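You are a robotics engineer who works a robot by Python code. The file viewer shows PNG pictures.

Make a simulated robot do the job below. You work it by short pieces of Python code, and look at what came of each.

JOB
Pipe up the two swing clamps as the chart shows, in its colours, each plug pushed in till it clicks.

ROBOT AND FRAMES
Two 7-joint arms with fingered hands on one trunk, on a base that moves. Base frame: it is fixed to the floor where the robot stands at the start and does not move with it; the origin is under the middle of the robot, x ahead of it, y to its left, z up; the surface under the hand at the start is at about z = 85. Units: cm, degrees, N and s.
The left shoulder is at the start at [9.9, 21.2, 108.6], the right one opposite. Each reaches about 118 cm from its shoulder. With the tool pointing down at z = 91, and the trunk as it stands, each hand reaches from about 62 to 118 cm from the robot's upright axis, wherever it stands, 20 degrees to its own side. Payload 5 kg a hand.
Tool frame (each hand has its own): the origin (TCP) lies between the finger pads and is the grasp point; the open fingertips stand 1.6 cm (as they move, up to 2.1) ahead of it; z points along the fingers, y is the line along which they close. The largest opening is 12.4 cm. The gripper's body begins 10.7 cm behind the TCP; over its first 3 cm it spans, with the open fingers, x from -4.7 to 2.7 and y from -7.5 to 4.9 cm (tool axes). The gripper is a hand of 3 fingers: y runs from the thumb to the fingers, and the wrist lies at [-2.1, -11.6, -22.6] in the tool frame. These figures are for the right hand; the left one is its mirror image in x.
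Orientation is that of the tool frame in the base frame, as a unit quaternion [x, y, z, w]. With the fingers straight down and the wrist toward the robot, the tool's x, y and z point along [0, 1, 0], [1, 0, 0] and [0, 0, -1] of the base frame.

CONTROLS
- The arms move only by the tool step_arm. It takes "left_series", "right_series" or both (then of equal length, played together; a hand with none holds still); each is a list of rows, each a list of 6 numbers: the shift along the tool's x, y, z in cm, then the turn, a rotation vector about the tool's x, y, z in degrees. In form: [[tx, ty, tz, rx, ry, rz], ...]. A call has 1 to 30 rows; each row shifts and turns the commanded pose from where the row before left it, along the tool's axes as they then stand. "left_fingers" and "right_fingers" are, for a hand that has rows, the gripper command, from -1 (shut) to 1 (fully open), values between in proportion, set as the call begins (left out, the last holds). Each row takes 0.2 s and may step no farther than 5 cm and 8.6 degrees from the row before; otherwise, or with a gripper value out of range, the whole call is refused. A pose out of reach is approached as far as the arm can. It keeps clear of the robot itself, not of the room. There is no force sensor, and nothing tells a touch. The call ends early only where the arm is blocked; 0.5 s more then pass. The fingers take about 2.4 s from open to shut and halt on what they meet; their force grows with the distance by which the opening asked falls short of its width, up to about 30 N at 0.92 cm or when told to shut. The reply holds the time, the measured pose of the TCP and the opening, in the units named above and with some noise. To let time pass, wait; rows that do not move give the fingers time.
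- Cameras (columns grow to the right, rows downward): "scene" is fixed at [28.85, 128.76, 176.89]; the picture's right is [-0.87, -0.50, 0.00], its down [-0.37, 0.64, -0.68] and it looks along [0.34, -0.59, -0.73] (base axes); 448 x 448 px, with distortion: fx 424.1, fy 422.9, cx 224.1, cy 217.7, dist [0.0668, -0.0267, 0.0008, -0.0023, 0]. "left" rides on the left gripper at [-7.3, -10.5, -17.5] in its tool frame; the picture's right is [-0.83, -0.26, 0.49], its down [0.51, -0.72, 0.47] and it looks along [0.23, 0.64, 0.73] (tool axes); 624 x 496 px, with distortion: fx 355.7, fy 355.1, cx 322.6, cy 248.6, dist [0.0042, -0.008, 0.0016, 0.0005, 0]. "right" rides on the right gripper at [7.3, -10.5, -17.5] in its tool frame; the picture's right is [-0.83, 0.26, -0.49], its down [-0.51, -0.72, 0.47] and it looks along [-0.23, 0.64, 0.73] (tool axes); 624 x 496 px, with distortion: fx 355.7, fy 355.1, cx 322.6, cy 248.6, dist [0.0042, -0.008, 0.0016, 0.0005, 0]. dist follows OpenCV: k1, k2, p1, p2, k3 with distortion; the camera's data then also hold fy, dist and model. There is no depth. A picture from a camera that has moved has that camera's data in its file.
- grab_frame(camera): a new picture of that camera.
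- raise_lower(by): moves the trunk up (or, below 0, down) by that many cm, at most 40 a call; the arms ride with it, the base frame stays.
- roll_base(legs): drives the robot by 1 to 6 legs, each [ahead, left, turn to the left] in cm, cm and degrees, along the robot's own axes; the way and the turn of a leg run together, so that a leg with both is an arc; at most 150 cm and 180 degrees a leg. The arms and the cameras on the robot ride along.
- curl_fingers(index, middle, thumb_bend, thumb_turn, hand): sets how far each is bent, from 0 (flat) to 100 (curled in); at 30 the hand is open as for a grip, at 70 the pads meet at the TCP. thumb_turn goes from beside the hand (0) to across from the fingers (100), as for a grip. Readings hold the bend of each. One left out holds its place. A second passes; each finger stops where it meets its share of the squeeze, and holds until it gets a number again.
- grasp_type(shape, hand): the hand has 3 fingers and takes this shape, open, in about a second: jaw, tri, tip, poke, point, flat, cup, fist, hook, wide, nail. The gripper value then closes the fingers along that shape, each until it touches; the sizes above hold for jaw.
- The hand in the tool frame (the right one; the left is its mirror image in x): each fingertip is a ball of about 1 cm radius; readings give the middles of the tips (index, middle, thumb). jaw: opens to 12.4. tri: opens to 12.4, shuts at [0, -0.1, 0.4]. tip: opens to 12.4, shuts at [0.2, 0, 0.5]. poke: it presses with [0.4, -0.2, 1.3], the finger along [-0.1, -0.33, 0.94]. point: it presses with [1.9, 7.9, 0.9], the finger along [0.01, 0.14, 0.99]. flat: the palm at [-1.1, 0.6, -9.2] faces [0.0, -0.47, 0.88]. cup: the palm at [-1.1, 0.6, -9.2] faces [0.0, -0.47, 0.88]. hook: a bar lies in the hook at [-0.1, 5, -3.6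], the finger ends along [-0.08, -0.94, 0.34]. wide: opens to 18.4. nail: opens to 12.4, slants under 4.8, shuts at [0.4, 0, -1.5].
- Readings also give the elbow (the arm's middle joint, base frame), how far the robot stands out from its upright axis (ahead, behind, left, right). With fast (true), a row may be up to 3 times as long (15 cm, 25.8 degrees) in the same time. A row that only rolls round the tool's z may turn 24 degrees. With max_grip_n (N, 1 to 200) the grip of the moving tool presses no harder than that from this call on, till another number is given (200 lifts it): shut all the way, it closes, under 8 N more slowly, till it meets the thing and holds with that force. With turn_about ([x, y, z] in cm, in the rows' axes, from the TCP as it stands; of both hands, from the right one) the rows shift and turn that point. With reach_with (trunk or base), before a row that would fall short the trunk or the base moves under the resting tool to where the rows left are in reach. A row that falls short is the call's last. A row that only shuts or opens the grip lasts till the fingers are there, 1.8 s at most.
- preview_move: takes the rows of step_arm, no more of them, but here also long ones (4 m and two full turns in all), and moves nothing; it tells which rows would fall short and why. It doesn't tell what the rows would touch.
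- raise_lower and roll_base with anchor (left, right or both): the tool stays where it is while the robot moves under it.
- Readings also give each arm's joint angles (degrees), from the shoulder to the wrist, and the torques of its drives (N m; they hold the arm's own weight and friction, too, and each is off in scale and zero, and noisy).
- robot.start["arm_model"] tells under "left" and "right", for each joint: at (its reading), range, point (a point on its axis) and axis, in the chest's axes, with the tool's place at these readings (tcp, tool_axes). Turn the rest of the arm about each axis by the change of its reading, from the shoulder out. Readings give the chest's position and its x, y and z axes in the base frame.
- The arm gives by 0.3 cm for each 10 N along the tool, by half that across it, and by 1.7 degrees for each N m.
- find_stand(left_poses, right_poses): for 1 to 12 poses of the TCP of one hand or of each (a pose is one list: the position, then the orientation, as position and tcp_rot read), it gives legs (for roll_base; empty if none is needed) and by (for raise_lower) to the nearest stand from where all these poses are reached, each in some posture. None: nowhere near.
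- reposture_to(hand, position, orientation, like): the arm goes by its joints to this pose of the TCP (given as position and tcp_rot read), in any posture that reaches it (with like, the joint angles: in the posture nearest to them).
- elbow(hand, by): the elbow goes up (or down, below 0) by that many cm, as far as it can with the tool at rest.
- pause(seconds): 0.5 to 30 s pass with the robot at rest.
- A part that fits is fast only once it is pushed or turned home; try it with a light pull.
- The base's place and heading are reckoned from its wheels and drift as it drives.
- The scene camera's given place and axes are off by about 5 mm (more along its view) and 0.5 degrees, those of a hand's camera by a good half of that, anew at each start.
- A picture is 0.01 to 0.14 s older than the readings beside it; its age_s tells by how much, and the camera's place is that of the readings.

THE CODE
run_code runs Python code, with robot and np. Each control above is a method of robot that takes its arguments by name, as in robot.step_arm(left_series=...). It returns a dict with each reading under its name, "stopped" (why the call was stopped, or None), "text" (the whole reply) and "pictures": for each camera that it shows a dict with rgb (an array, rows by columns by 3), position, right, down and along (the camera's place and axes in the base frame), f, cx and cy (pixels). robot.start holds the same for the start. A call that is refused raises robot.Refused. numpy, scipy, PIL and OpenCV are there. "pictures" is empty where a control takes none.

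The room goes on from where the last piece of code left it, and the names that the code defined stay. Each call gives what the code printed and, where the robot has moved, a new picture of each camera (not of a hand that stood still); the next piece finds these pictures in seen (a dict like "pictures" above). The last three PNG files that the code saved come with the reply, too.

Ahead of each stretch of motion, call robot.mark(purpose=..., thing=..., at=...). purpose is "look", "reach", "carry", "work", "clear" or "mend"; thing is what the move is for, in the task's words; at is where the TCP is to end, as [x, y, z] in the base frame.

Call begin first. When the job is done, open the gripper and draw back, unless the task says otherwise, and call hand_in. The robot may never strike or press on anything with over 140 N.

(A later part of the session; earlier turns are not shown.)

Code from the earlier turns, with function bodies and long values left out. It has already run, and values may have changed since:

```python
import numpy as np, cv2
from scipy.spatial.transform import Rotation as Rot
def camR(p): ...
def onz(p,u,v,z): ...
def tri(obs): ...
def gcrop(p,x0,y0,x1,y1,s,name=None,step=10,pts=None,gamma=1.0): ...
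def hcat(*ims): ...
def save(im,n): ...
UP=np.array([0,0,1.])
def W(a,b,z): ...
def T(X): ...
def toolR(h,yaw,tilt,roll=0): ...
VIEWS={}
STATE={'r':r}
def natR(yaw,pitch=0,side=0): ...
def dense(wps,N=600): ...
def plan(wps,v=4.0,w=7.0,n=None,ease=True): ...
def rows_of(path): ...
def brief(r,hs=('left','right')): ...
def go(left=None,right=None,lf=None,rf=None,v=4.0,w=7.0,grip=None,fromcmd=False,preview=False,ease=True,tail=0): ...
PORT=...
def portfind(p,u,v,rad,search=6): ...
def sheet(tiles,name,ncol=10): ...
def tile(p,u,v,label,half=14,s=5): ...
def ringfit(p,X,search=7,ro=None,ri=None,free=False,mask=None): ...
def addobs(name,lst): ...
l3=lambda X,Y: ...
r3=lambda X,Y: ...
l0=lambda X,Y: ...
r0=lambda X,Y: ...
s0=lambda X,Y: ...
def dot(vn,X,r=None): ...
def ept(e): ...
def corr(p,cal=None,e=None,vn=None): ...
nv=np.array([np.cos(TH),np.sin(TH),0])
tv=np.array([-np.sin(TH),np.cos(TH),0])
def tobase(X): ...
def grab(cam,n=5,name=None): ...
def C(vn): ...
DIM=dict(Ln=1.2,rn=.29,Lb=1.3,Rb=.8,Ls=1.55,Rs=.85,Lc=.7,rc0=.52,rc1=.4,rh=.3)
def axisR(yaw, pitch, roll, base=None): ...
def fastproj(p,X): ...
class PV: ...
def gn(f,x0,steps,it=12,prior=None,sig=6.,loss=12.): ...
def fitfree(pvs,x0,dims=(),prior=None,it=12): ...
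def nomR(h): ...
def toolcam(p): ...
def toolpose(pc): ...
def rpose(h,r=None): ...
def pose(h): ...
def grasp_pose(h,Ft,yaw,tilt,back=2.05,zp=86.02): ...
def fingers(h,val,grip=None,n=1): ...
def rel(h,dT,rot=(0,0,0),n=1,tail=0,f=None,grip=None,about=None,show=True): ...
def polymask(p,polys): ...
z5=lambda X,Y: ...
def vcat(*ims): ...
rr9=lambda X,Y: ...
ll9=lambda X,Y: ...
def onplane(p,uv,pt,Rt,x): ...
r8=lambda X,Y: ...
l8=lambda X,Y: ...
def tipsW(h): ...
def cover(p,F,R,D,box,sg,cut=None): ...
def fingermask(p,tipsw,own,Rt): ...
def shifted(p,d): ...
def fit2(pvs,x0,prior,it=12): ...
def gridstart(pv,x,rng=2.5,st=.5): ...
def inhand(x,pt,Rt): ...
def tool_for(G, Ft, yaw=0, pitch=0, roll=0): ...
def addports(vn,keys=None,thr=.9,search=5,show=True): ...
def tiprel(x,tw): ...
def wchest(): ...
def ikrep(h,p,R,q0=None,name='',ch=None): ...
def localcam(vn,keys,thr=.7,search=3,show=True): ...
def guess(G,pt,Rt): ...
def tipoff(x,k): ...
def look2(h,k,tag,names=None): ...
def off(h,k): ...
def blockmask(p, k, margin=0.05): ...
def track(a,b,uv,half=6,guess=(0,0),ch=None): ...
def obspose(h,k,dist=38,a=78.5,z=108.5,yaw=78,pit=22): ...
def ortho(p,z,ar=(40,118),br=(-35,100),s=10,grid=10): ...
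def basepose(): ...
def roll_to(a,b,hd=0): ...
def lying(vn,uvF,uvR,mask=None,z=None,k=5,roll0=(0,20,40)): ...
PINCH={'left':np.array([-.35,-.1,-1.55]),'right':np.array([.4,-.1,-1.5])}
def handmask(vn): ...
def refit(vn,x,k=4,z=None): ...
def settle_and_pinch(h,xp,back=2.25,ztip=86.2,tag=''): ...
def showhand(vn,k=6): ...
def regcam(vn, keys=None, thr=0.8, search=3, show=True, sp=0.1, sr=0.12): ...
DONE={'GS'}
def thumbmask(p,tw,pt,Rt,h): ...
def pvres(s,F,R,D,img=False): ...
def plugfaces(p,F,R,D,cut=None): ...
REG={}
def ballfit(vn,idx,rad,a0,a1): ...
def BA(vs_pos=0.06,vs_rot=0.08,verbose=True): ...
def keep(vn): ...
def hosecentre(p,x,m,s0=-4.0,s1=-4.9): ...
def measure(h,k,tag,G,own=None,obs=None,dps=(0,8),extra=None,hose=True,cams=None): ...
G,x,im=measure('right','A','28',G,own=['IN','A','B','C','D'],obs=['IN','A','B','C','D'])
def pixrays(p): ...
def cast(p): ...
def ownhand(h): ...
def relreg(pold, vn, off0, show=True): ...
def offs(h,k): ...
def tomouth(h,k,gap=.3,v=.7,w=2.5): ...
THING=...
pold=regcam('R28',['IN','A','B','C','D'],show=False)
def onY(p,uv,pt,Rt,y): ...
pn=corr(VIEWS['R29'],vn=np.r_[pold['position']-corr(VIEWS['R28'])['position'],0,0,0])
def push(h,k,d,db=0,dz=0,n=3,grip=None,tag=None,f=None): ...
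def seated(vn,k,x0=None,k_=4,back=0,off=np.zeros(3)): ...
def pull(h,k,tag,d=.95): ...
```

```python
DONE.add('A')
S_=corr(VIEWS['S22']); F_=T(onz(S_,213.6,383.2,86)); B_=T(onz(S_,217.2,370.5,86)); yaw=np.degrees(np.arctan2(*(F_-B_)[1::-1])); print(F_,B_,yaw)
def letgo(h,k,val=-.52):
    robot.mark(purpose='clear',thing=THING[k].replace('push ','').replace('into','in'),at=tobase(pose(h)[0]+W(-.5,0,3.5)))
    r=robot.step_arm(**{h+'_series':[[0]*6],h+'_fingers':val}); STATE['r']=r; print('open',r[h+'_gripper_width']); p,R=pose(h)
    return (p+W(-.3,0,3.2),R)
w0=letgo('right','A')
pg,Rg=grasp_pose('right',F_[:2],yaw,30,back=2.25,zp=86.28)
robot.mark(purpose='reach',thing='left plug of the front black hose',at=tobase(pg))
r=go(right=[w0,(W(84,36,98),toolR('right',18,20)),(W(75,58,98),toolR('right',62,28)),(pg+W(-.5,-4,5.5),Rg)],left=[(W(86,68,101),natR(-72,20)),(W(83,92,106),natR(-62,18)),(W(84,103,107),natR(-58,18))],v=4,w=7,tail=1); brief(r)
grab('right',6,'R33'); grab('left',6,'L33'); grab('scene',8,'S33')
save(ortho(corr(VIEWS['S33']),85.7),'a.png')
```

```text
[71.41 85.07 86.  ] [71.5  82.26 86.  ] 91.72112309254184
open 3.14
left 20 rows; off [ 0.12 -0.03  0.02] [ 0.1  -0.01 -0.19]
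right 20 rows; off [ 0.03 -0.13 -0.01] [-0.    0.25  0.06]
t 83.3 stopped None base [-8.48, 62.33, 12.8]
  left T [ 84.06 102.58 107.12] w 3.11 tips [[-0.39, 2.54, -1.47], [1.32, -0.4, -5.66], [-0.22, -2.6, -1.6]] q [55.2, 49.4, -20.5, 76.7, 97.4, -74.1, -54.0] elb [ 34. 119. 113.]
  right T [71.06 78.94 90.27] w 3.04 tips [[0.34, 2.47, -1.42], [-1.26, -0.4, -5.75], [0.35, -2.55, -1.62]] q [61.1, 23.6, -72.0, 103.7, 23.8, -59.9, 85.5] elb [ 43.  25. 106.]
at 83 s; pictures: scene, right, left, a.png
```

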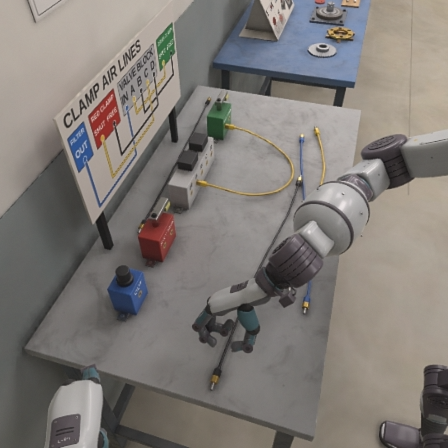

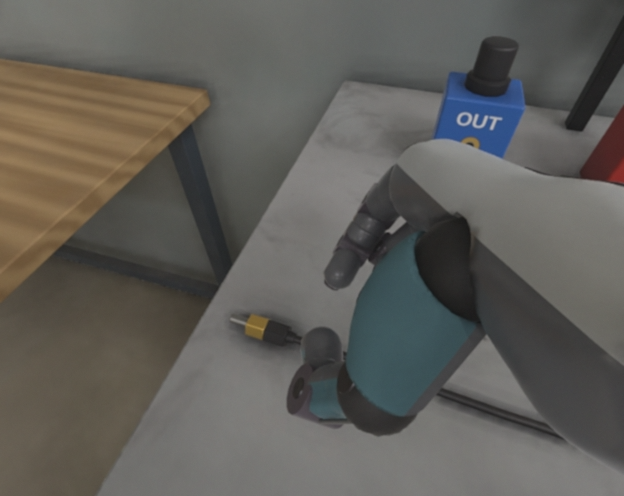

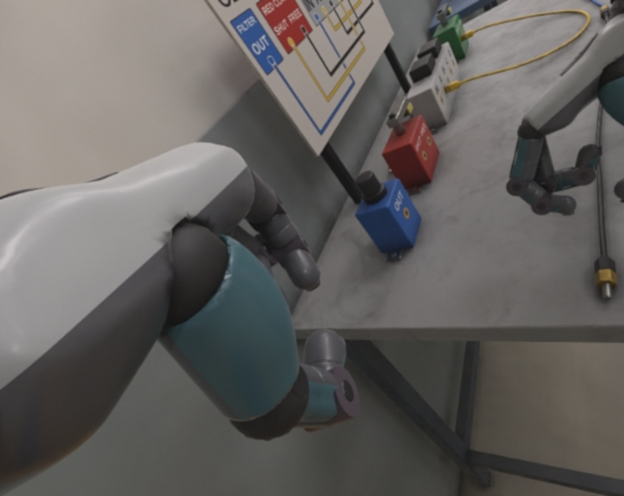

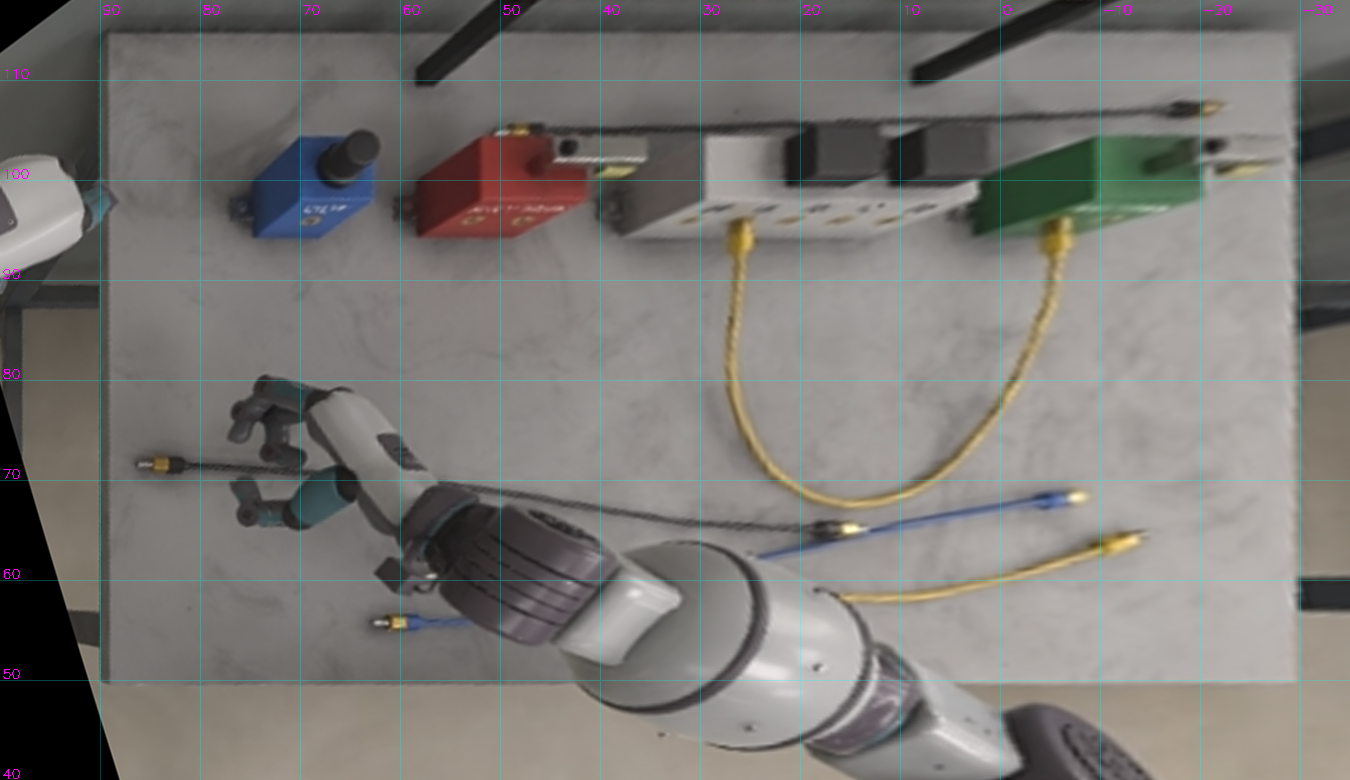

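```python
F_=T(onz(S_,290.0,286.0,86)); B_=T(onz(S_,291.6,275.5,86)); yaw=np.degrees(np.arctan2(*(F_-B_)[1::-1])); print(F_,B_,yaw)
def grasp_pose(h,Ft,yaw,tilt,back=2.05,zp=86.02,roll=0):
    R=toolR(h,yaw,tilt,roll); d=axisR(yaw,0,0)[:,0]; P_=W(Ft[0],Ft[1],zp)-back*d
    return P_-R@PINCH[h],R
pg,Rg=grasp_pose('right',F_[:2],yaw,25,back=2.25,zp=86.35,roll=3); print(T(Rg[:,1])); ikrep('right',pg,Rg)
robot.mark(purpose='reach',thing='left plug of the second yellow hose',at=tobase(pg))
r=go(right=[(W(66,65,92),toolR('right',92,27,1)),(pg+W(-.5,-3.5,5.5),Rg)],v=3.5,w=7,tail=1); brief(r,['right'])
grab('right',6,'R34'); grab('scene',8,'S34')
save(ortho(corr(VIEWS['R34']),85.7,(48,76),(40,72),25,2),'a.png')
```

```text
[60.37 56.34 86.  ] [60.57 53.06 86.  ] 93.47518035827392
[ 1.    0.06 -0.05]
 [ 37.  49. -53. 121.  30. -55.  67.] err 0.0 marg 23 elbow [ 24.   7. 105.] wrist [ 51.  42. 105.]
right 12 rows; off [-0.17  0.15 -0.12] [ 0.13 -0.37 -0.11]
t 86.1 stopped None base [-8.48, 62.33, 12.8]
  right T [59.86 50.79 90.07] w 3.04 tips [[0.34, 2.47, -1.42], [-1.26, -0.4, -5.75], [0.35, -2.55, -1.62]] q [55.8, 60.3, -71.0, 126.1, 33.6, -49.3, 78.6] elb [ 27.   1. 116.]
at 86 s; pictures: scene, right, a.png
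```

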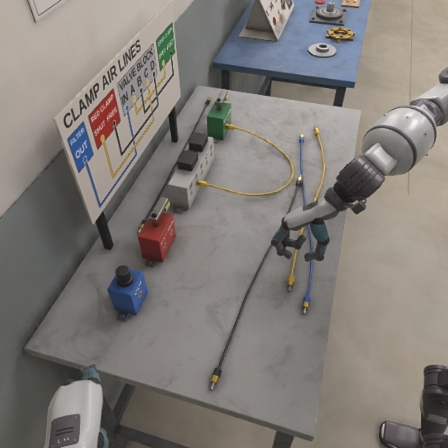

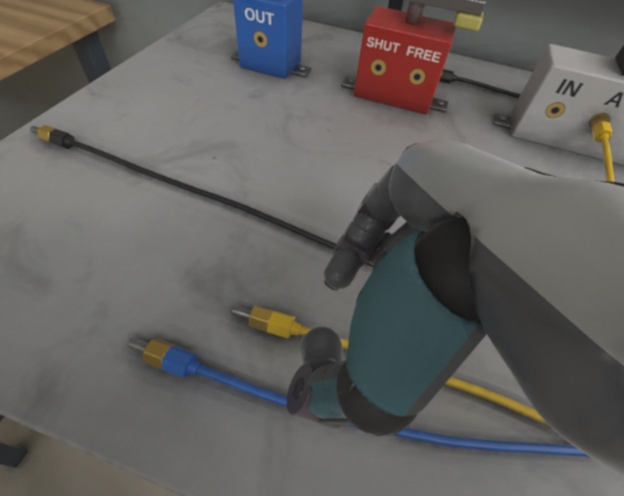

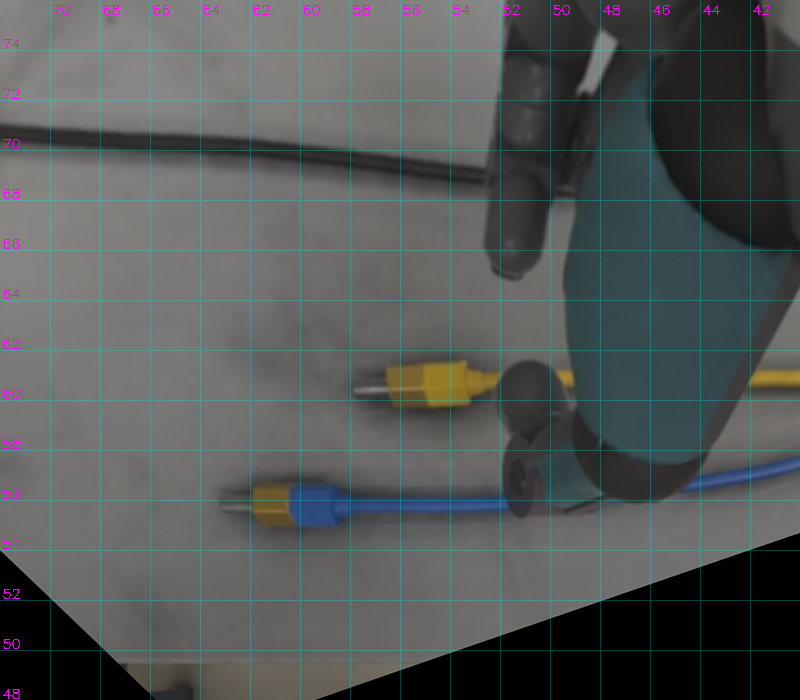

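```python
regcam('R34',['F','RS','RF','IN'],search=5); keep('R34'); regcam('L33',['F','RS','RF'],search=4,thr=.75); keep('L33'); BA(verbose=False); print(T(PORT['F']))
ZT=85.95
xp,im=lying('R34',(251,316),(293,326),mask=handmask('R34')[0],roll0=(0,30)); save(im,'a.png')
def approach(h,xp,tag,tilt=30,roll=0,back=2.25,stop=.65,via=()):
    pg,Rg=grasp_pose(h,xp[:2],xp[3],tilt,back=back,zp=86.28,roll=roll); d=axisR(xp[3],0,0)[:,0]
    r=go(**{h:list(via)+[(pg-.3*d+W(0,0,2.6),Rg),(pg+W(0,0,stop),Rg)]},v=2.5,tail=2); brief(r,[h])
    vn=h[0].upper()+tag; grab(h,6,vn); return refit(vn,xp)
xp,im=approach('right',xp,'35',25,3,stop=.7); save(im,'b.png')
```

```text
R34 ports [('F', np.float64(0.99)), ('RS', np.float64(0.99)), ('RF', np.float64(0.99)), ('IN', np.float64(0.97))] shift [-0.39  0.78] left 0.15 [ 0.01 -0.06  0.05  0.03 -0.05  0.03]
L33 ports [('F', np.float64(0.97)), ('RS', np.float64(0.89)), ('RF', np.float64(0.85))] shift [-0.06  0.71] left 0.12 [-0.01 -0.06  0.02 -0.06 -0.01 -0.01]
cost 36.5 220 [-0.06  0.16 -0.09  0.07 -0.11  0.67] [ 0.17  0.14 -0.1  -0.12  0.05  0.15] ep [0.11 0.24 0.12] A [94.44 29.93 89.45] RS [94.46 55.55 89.45] GF [94.43 -5.28 89.45]
[94.48 71.16 89.45]
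R34 lying [60.4  56.24 85.95 93.02  0.   -0.77] rms 2.7
right 7 rows; off [0.17 0.06 0.14] [-0.    0.08  0.31]
t 87.6 stopped None base [-8.48, 62.33, 12.8]
  right T [60.67 54.15 85.5 ] w 3.04 tips [[0.34, 2.47, -1.42], [-1.26, -0.4, -5.75], [0.35, -2.55, -1.62]] q [52.9, 54.3, -71.6, 121.4, 28.9, -49.8, 79.5] elb [ 28.   4. 112.]
R35 plug [60.43 56.25 85.95 92.27  0.   -2.59] rms 3.0 tips [-2.18 -2.73  0.94 -2.35  2.27  1.39]
at 88 s; pictures: scene, right, a.png, b.png
```

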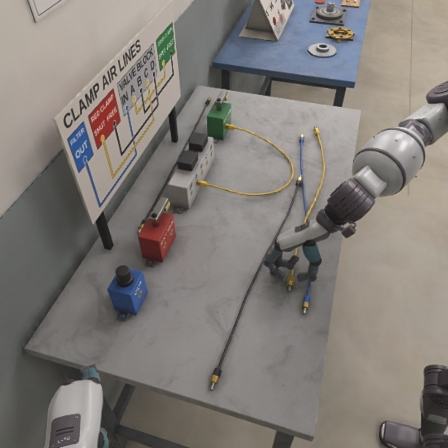

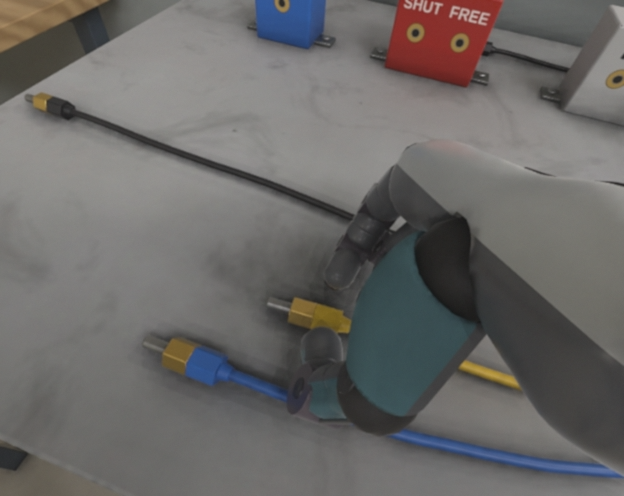

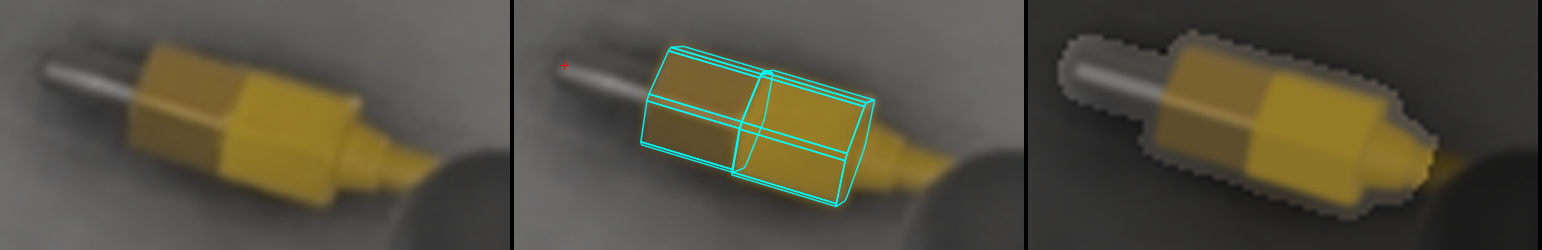

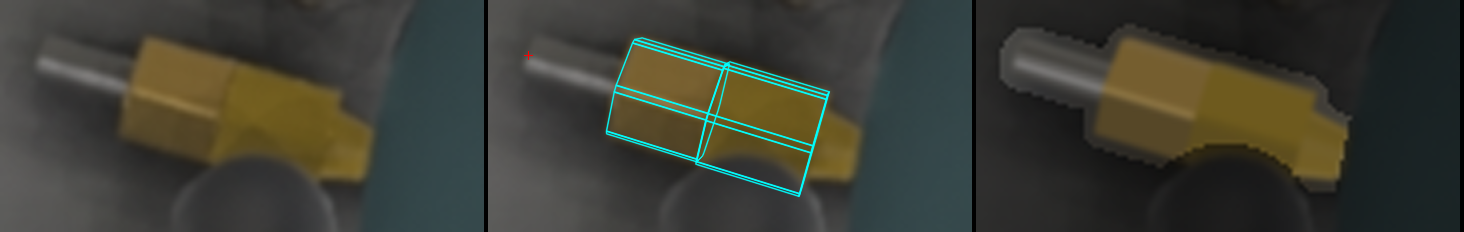

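```python
def settle_and_pinch(h,xp,tag,back=2.2,zidx=86.1):
    tw=tipsW(h); q=tiprel(xp,tw); mid=q.mean(0); Rr_=np.array([nv,tv,UP])@axisR(xp[3],0,0)
    lat=mid[1]+(0.07 if h=='left' else -0.07)
    d=Rr_@np.array([-back-mid[0],-lat,0]); z=T(tw)[:,2]; d[2]=zidx-min(z[0],z[1]-.1); print('move',d)
    r=rel(h,d,n=2,tail=1); print(T(tipsW(h)),r[h+'_joint torques'])
    H=h[0].upper(); grab(h,6,H+tag+'a'); x1,im=refit(H+tag+'a',xp)
    r=fingers(h,-1,grip=5); grab(h,6,H+tag); x2,im2=refit(H+tag,x1); tp=np.array(r[h+'_fingertips']); print('tip distance %.2f'%np.linalg.norm(tp[0]-tp[2]))
    return x2,vcat(im,im2)
xq,im=settle_and_pinch('right',xp,'36'); save(im,'a.png')
```

```text
move [-0.3   0.05 -0.79]
t 88.4 None moved [-0.25 -0.   -0.96] turn [-0.12  0.12 -0.  ] now [60.44 54.32 84.63] w 3.04 tips [0.34, 2.47, -1.42] [0.35, -2.55, -1.62]
[[63.   54.18 85.92]
 [58.01 53.82 86.38]] [23.28, 8.63, 21.22, 7.16, -0.74, 1.63, 0.3]
R36a plug [60.35 56.2  85.95 92.72  0.   -2.87] rms 2.9 tips [-2.14 -2.55 -0.03 -2.27  2.45  0.43]
t 90.1 stopped None base [-8.49, 62.33, 12.8]
  right T [60.36 54.22 84.69] w 0.8 tips [[0.64, 1.08, -1.59], [-1.22, -0.4, -6.4], [0.3, -1.8, -1.69]] q [52.2, 54.0, -71.7, 121.0, 28.0, -49.3, 79.7] elb [ 29.   4. 112.]
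R36 plug [59.9  56.25 85.95 94.07  0.   -2.8 ] rms 3.7 tips [-2.05 -1.58  0.39 -2.36  1.3   0.49]
tip distance 2.90
at 90 s; pictures: scene, right, a.png
```

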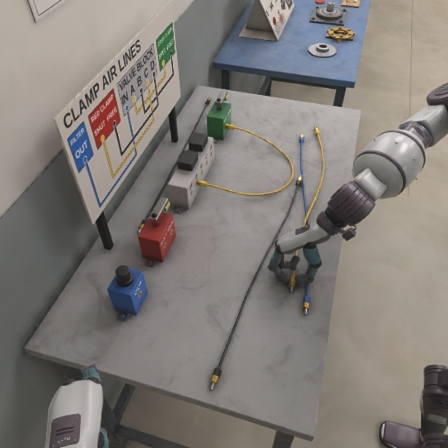

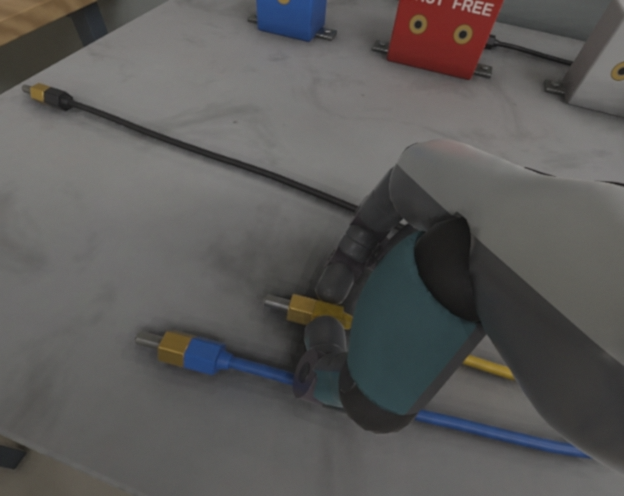

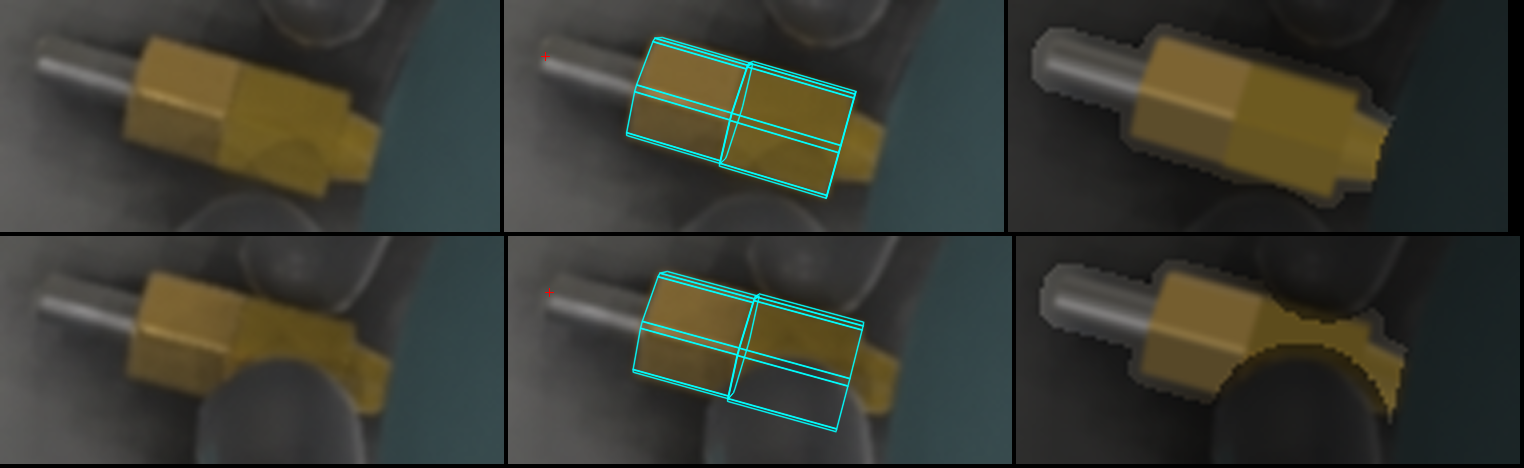

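```python
robot.mark(purpose='carry',thing='yellow plug to SHUT of the red clamp',at=tobase(W(92.5,55.5,88.5)))
r=rel('right',(0,0,2.4),n=3,tail=0); r=fingers('right',-1,grip=16,n=2)
grab('right',6,'R37'); save(hcat(showhand('R36'),showhand('R37')),'a.png')
```

```text
t 91.2 None moved [-0.09 -0.04  2.42] turn [ 0.09 -0.15  0.09] now [60.35 54.29 87.1 ] w 0.66 tips [0.57, 1.25, -1.36] [0.26, -1.77, -1.61]
t 91.9 stopped None base [-8.48, 62.33, 12.8]
  right T [60.39 54.13 86.93] w 0.62 tips [[0.65, 1.13, -1.41], [-1.18, -0.45, -7.03], [0.26, -1.77, -1.61]] q [54.1, 54.9, -71.7, 123.0, 29.8, -50.9, 80.0] elb [ 29.   4. 113.]
at 92 s; pictures: scene, right, a.png
```

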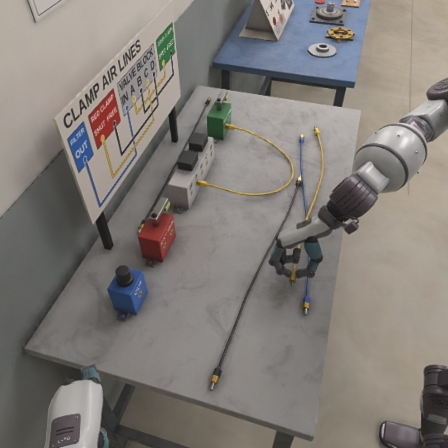

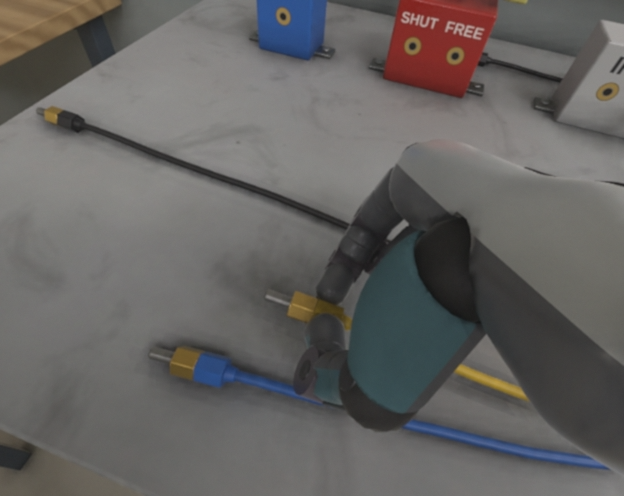

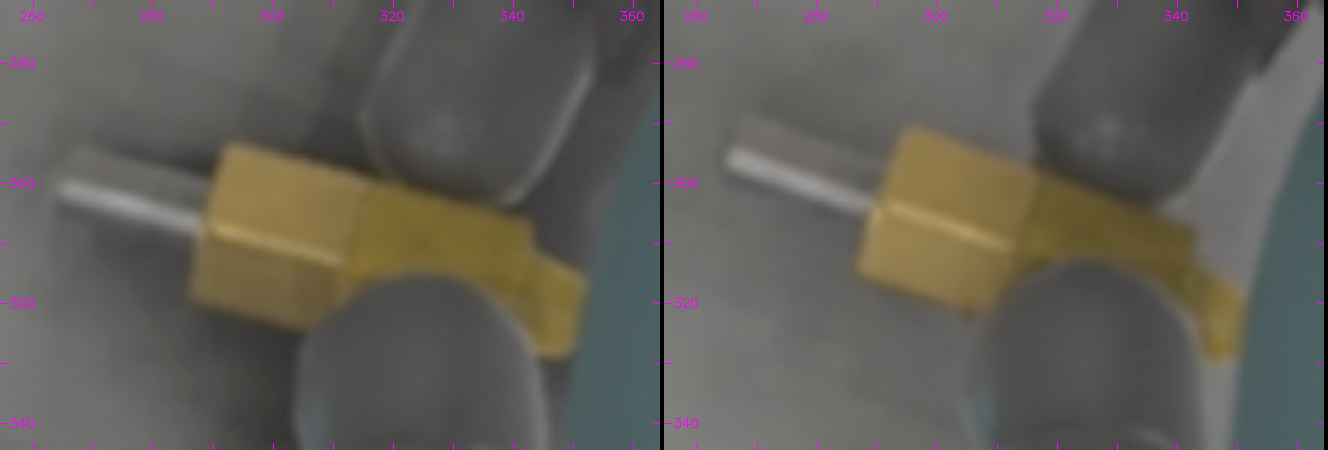

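```python
GR=G; K_=T(PORT['RS'])
wps=[tool_for(G,(62,62,96),85),tool_for(G,(70,65,99),55),tool_for(G,(79,60,95),20),tool_for(G,(85.5,56,90.6),3),tool_for(G,(K_[0]-4.5,K_[1],K_[2]),0)]
po,Ro=obspose('left','RS',dist=41,a=81,yaw=76)
ikrep('right',*tool_for(G,K_))
r=go(right=wps,left=[(W(87,95,103),natR(-68,20)),(po,Ro)],v=3,w=6,tail=3); brief(r)
save(look2('right','RS','38'),'a.png'); grab('scene',8,'S38'); save(ortho(corr(VIEWS['S38']),85.7),'b.png')
```

```text
[  82.    9.  -83.   57.   37. -102.  142.] err 0.0 marg 13 elbow [ 53.  37. 118.] wrist [ 85.  67. 110.]
left 24 rows; off [-0.18 -0.08 -0.01] [-0.1   0.2   0.22]
right 24 rows; off [ 0.07 -0.18  0.  ] [-0.09  0.27 -0.14]
t 96.8 stopped None base [-8.49, 62.33, 12.8]
  left T [91.75 82.13 96.15] w 3.11 tips [[-0.39, 2.54, -1.47], [1.32, -0.4, -5.66], [-0.22, -2.6, -1.6]] q [64.3, 27.7, -29.8, 55.2, 95.9, -76.4, -73.2] elb [ 45. 104. 110.]
  right T [87.54 55.11 88.53] w 0.52 tips [[0.65, 1.13, -1.41], [-1.13, -0.35, -7.12], [0.28, -1.72, -1.55]] q [76.4, 12.1, -76.4, 67.4, 31.2, -109.4, 143.5] elb [ 51.  34. 114.]
at 97 s; pictures: scene, right, left, a.png, b.png
```

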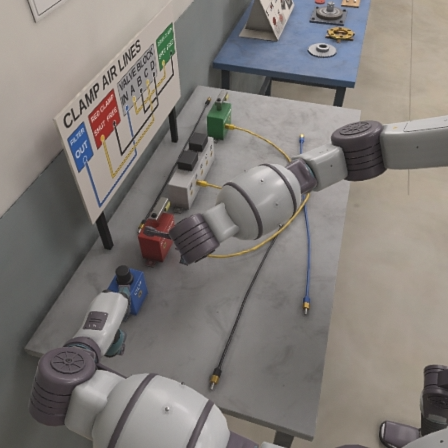

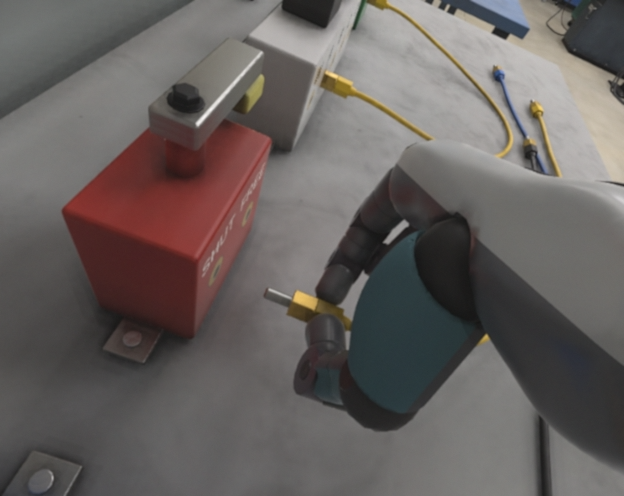

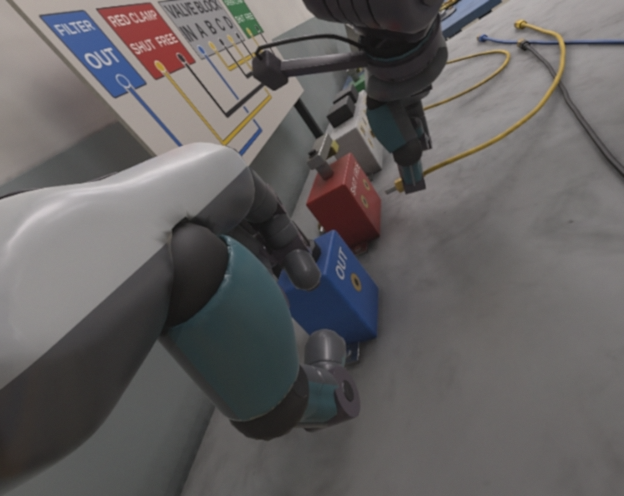

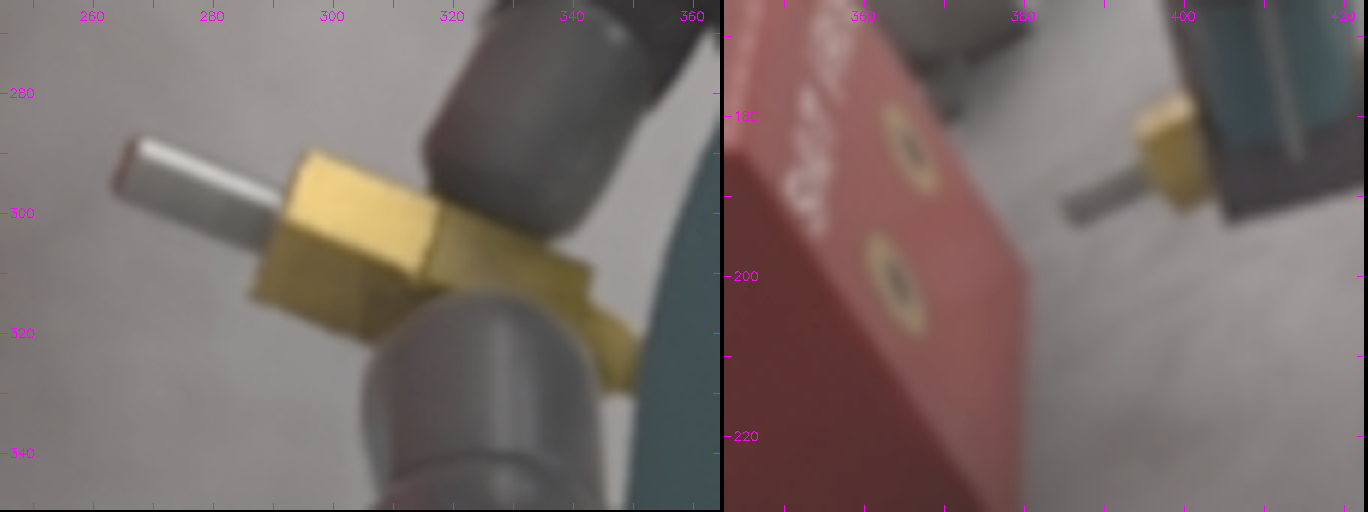

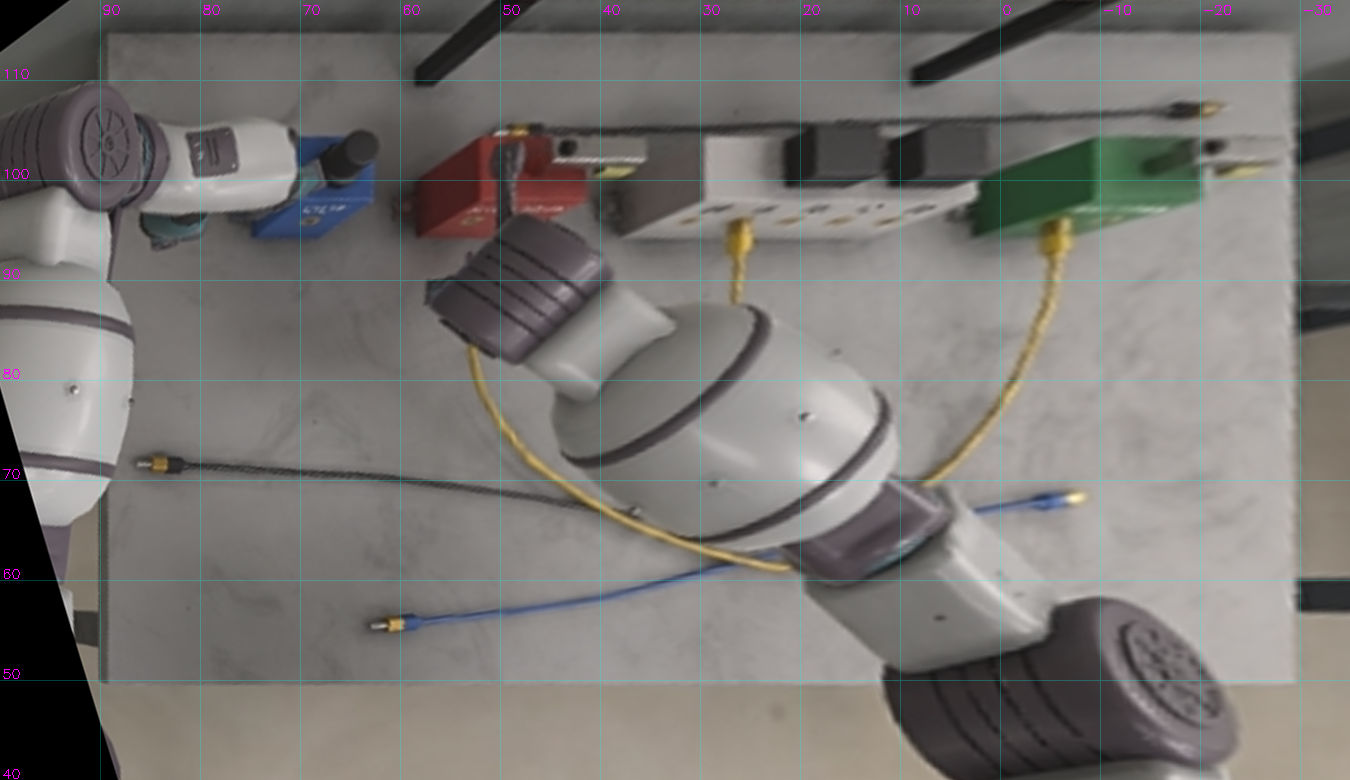

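```python
def thumbmask(p,tw,pt,Rt,h):
    m=np.ones(p['rgb'].shape[:2],np.uint8); s=1 if h=='right' else -1
    t=Rt.T@(tw[1]-pt); ip=t+[-.3*s,-2.6,-.85]; an=np.linspace(0,2*np.pi,16)
    pts=np.array([ip+[x,1.15*np.cos(a),1.15*np.sin(a)] for x in(-1.2,1.2) for a in an]+[ip+[x,y,-3] for x in(-1.3,1.3) for y in(-1,1.2)]+[t+[1.1*np.cos(a),0,1.1*np.sin(a)] for a in an])
    cv2.fillConvexPoly(m,cv2.convexHull(np.round(fastproj(p,pts@Rt.T+pt)).astype(np.int32)),0)
    return cv2.erode(m,np.ones((3,3),np.uint8)).astype(bool)
po=regcam('R38',['RS','RF','IN'],thr=.6,search=4); pb=regcam('L38',['F','RS','RF','IN'],thr=.6)
G,x,im=measure('right','RS','38',G,cams=(po,pb)); save(im,'a.png'); print(T(REG['right']))
save(gcrop(po,195,190,275,300,7,pts=fastproj(po,np.array([PORT['RS'],PORT['RF']]))),'b.png')
```

```text
R38 ports [('RS', np.float64(0.69)), ('RF', np.float64(0.77))] shift [ 1.81 -2.78] left 0.41 [-0.02  0.17 -0.04  0.05  0.01  0.01]
L38 ports [('F', np.float64(0.95)), ('RS', np.float64(0.83)), ('RF', np.float64(0.78)), ('IN', np.float64(0.76))] shift [ 0.35 -0.24] left 0.24 [ 0.02 -0.02 -0.    0.01 -0.    0.04]
   [89.9  55.61 89.25 -1.25 -0.85  9.5 ] obs rms 2.7 du 0.06 hose 0.10 TIP OFF [-3.05  0.02 -0.23] tips [-1.92 -1.35  0.8  -2.3   1.5   0.85]
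   [89.89 55.6  89.23 -1.45 -1.18  9.45] obs rms 2.9 du 0.02 hose 0.06 TIP OFF [-3.05  0.   -0.26] tips [-1.91 -1.35  0.81 -2.31  1.5   0.86]
[ 0.03  0.18 -0.05]
at 97 s; pictures: a.png, b.png
```

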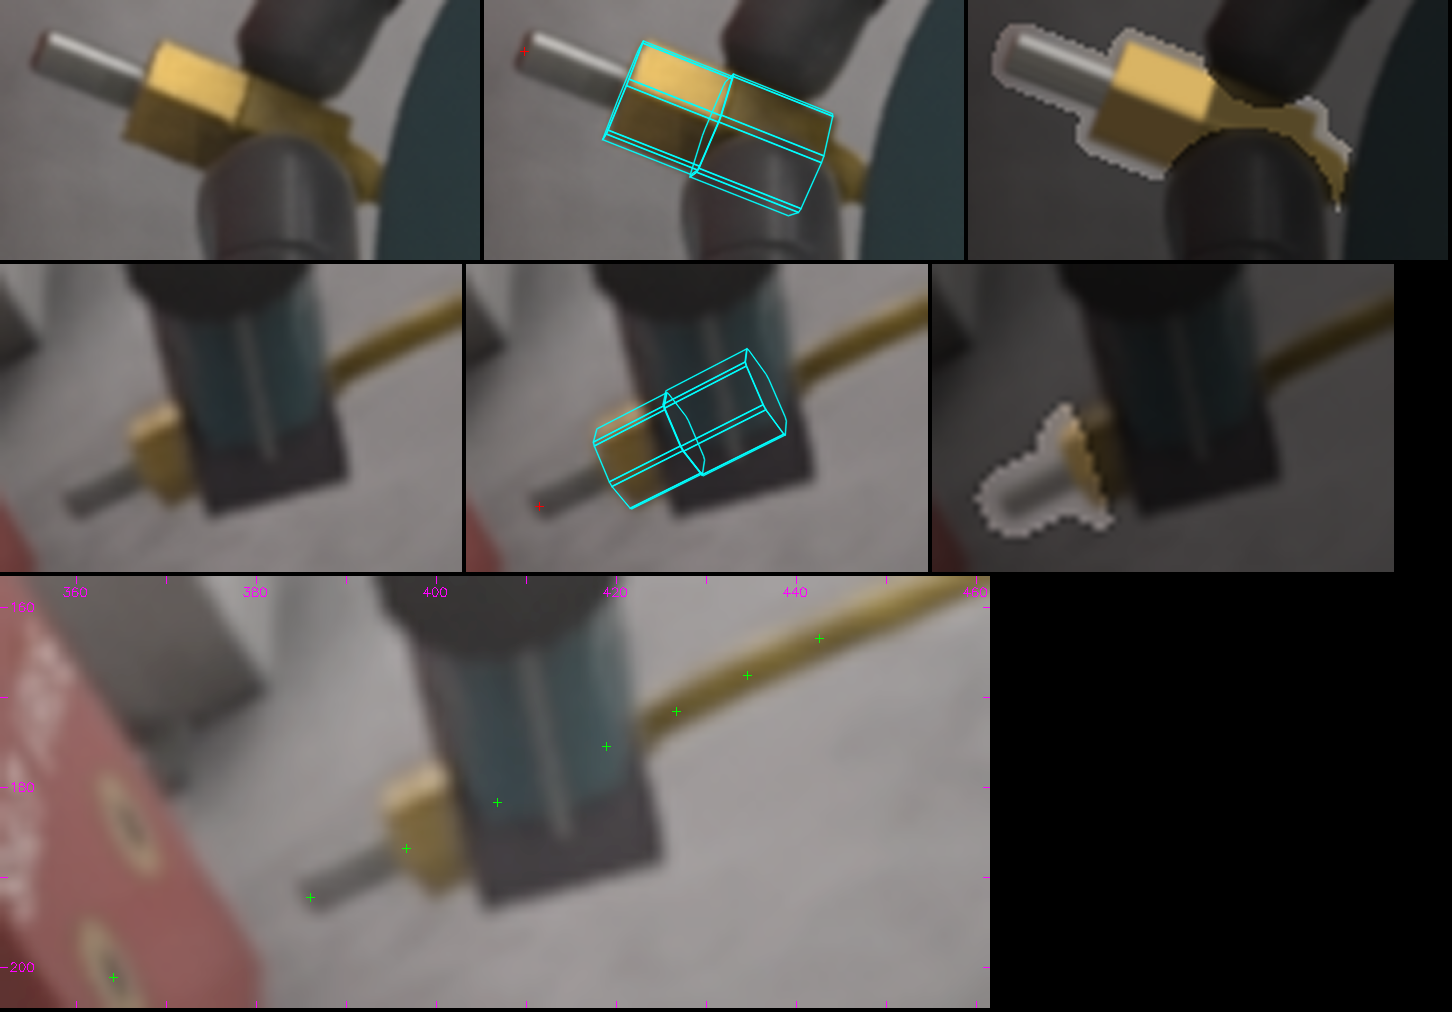

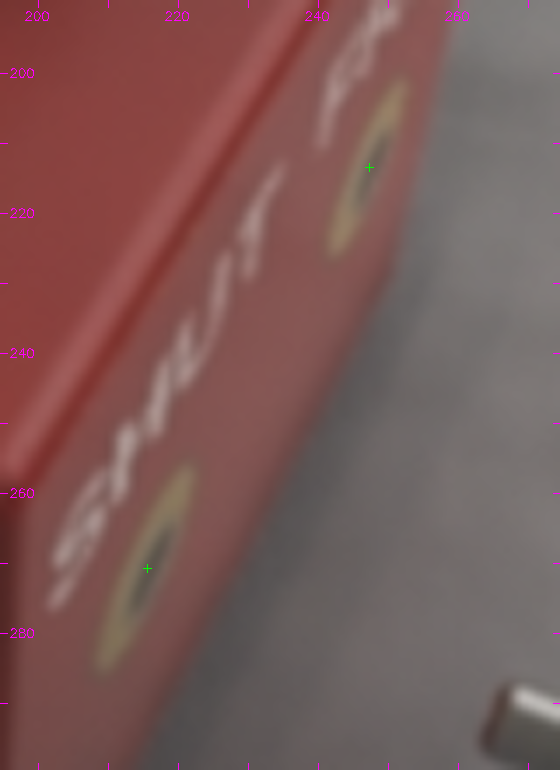

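```python
def check_mouth(h,k,tag0,tag1,po,pb,refuv=None):
    o='right' if h=='left' else 'left'; H,O=h[0].upper(),o[0].upper(); s=1 if h=='right' else -1
    pt0,Rt0=toolpose(po); d=po['position']-corr(VIEWS[H+tag0])['position']; dR=camR(po)@camR(corr(VIEWS[H+tag0])).T
    pn=corr(VIEWS[H+tag1],vn=np.r_[d,np.degrees(Rot.from_matrix(dR).as_rotvec())]); pt1,Rt1=toolpose(pn)
    t=np.array(VIEWS[H+tag0]['r'][h+'_fingertips'][2]); X=t+[-.3*s,-3.3,-.2]
    u0=fastproj(pb,pt0+Rt0@X); u1=fastproj(pb,pt1+Rt1@X)
    A,B=VIEWS[O+tag0],VIEWS[O+tag1]; dm=track(A,B,u0,(12,6),np.round(u1-u0))
    Xp=T(PORT[k]); ref=fastproj(pb,W(Xp[0]+.3,Xp[1]+s*2.0,93.6)) if refuv is None else np.array(refuv,float); dr=track(A,B,ref,9)
    e=dm-dr-(u1-u0); c=fastproj(pb,PORT[k]); ax=fastproj(pb,PORT[k]+.5*nv)-fastproj(pb,PORT[k]-.5*nv); n=np.array([-ax[1],ax[0]])/np.linalg.norm(ax)
    Jb=(fastproj(pb,PORT[k]+.5*tv)-fastproj(pb,PORT[k]-.5*tv))@n; Jz=(fastproj(pb,PORT[k]+.5*UP)-fastproj(pb,PORT[k]-.5*UP))@n
    xg=guess(G,pt1,Rt1); off_=tipoff(xg,k); dz=(e@n)/1.1/Jz
    print('read pose: tip off',off_,'angles',xg[3:5],'| side view px',e,'ref',dr,'-> extra dz %.2f (or db %.2f)'%(dz,(e@n)/1.1/Jb))
    pbs=shifted(pb,dr); pbs['rgb']=B['rgb']; axv=axisR(*xg[3:6])[:,0]
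    pts=np.array([W(*xg[:3])+q*axv for q in (1.52,0,-4,-5)]+[PORT[k]]); cc=fastproj(pbs,PORT[k]-2.5*nv)
    im=hcat(gcrop(pbs,cc[0]-36,cc[1]-28,cc[0]+36,cc[1]+28,11,pts=fastproj(pbs,pts),gamma=.75),gcrop(pn,255+(25 if h=='left' else 0),265,365+(25 if h=='left' else 0),345,7,pts=fastproj(pn,pts[[0,1,4]]),gamma=.75))
    return off_+[0,0,dz],im
r=tomouth('right','RS',v=.8); look2('right','RS','39')
e,im=check_mouth('right','RS','38','39',po,pb); save(im,'a.png'); print(e)
```

```text
right 9 rows; off [-0.05  0.03  0.03] [-0.14 -0.07 -0.28]
predicted tip off [-0.35  0.01  0.03] [77.4, 10.5, -76.5, 62.8, 29.8, -105.9, 141.0] [43.04, -5.57, 19.14, 4.07, -1.15, 0.12, 0.46]
read pose: tip off [-0.35  0.02  0.03] angles [-0.27  0.03] | side view px [-0.94  0.39] ref [ 0.46 -0.34] -> extra dz 0.01 (or db -0.02)
[-0.35  0.02  0.04]
at 99 s; pictures: scene, right, a.png
```

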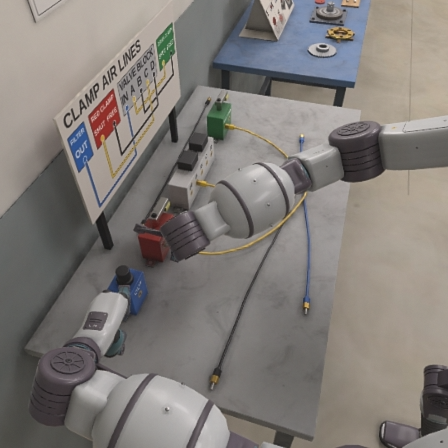

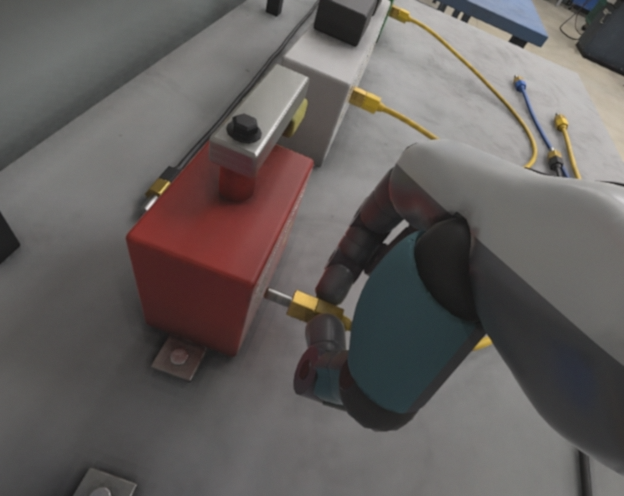

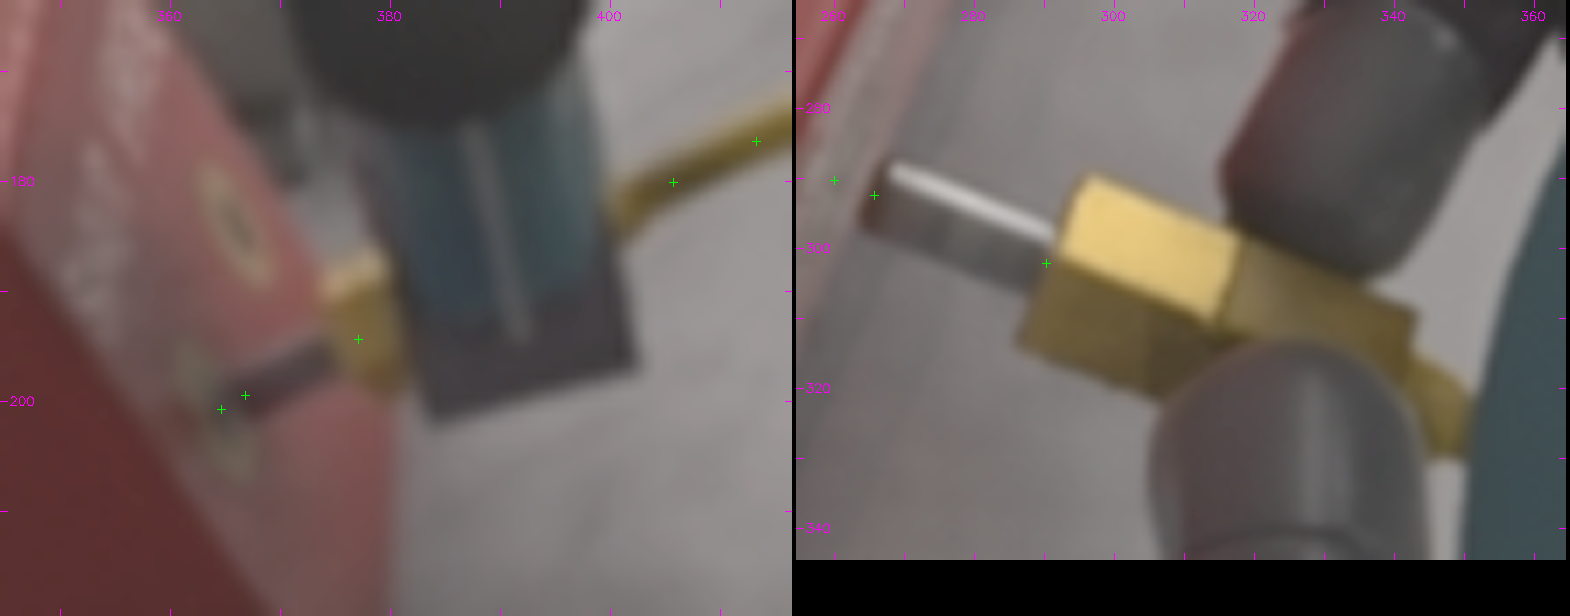

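```python
def enter_and_home(h,k,e,tag):
    t0=STATE['r'][h+'_joint torques'][5]
    im=push(h,k,-e[0]+.6,-e[1],-e[2],n=3,tag=tag+'a')
    x,_=LASTSEAT; X=T(PORT[k]); slip=offs(h,k)[0]-(x[0]-X[0]+DIM['Ln']); dt=STATE['r'][h+'_joint torques'][5]-t0
    print('depth %.2f slip %.2f wrist torque change %.2f'%(x[0]-X[0]+DIM['Ln'],slip,dt))
    if slip>.2 or abs(dt)>1.3: print('NOT ENTERED?'); return im
    im2=push(h,k,X[0]-x[0]+.77,0,0,n=8,grip=200,tag=tag); return vcat(im,im2)
_seated=seated
def seated(*a,**kw):
    global LASTSEAT
    LASTSEAT=_seated(*a,**kw); return LASTSEAT
save(enter_and_home('right','RS',e,'40'),'a.png')
```

```text
t 100.1 None moved [ 0.87  0.15 -0.09] turn [-0.04 -0.08  0.01] now [91.23 55.34 88.73] w 0.51 tips [0.65, 1.13, -1.41] [0.28, -1.69, -1.65]
  by hand pose [ 0.52  0.17 -0.05] torques [46.33, -6.3, 19.68, 3.59, -1.74, 0.52, 0.43]
   R40a F - port [-1.07  0.22  0.03] angles [-0.75  0.86  8.1 ] rms 5.6 tips [-1.82 -1.4   0.75 -2.26  1.42  0.89]
depth 0.45 slip 0.07 wrist torque change 0.40
t 102.2 None moved [ 1.28 -0.08  0.06] turn [ 0.03 -0.05 -0.12] now [92.51 55.26 88.8 ] w 0.34 tips [0.61, 1.1, -1.27] [-0.06, -1.61, -1.59]
  by hand pose [1.8  0.08 0.01] torques [51.32, -5.09, 20.81, 2.16, -4.04, 3.58, 0.84]
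   R40 F - port [-0.03  0.09  0.  ] angles [-0.39 -1.12  6.9 ] rms 4.8 tips [-1.63 -1.31  0.63 -2.36  1.4   0.76]
at 102 s; pictures: scene, right, a.png
```

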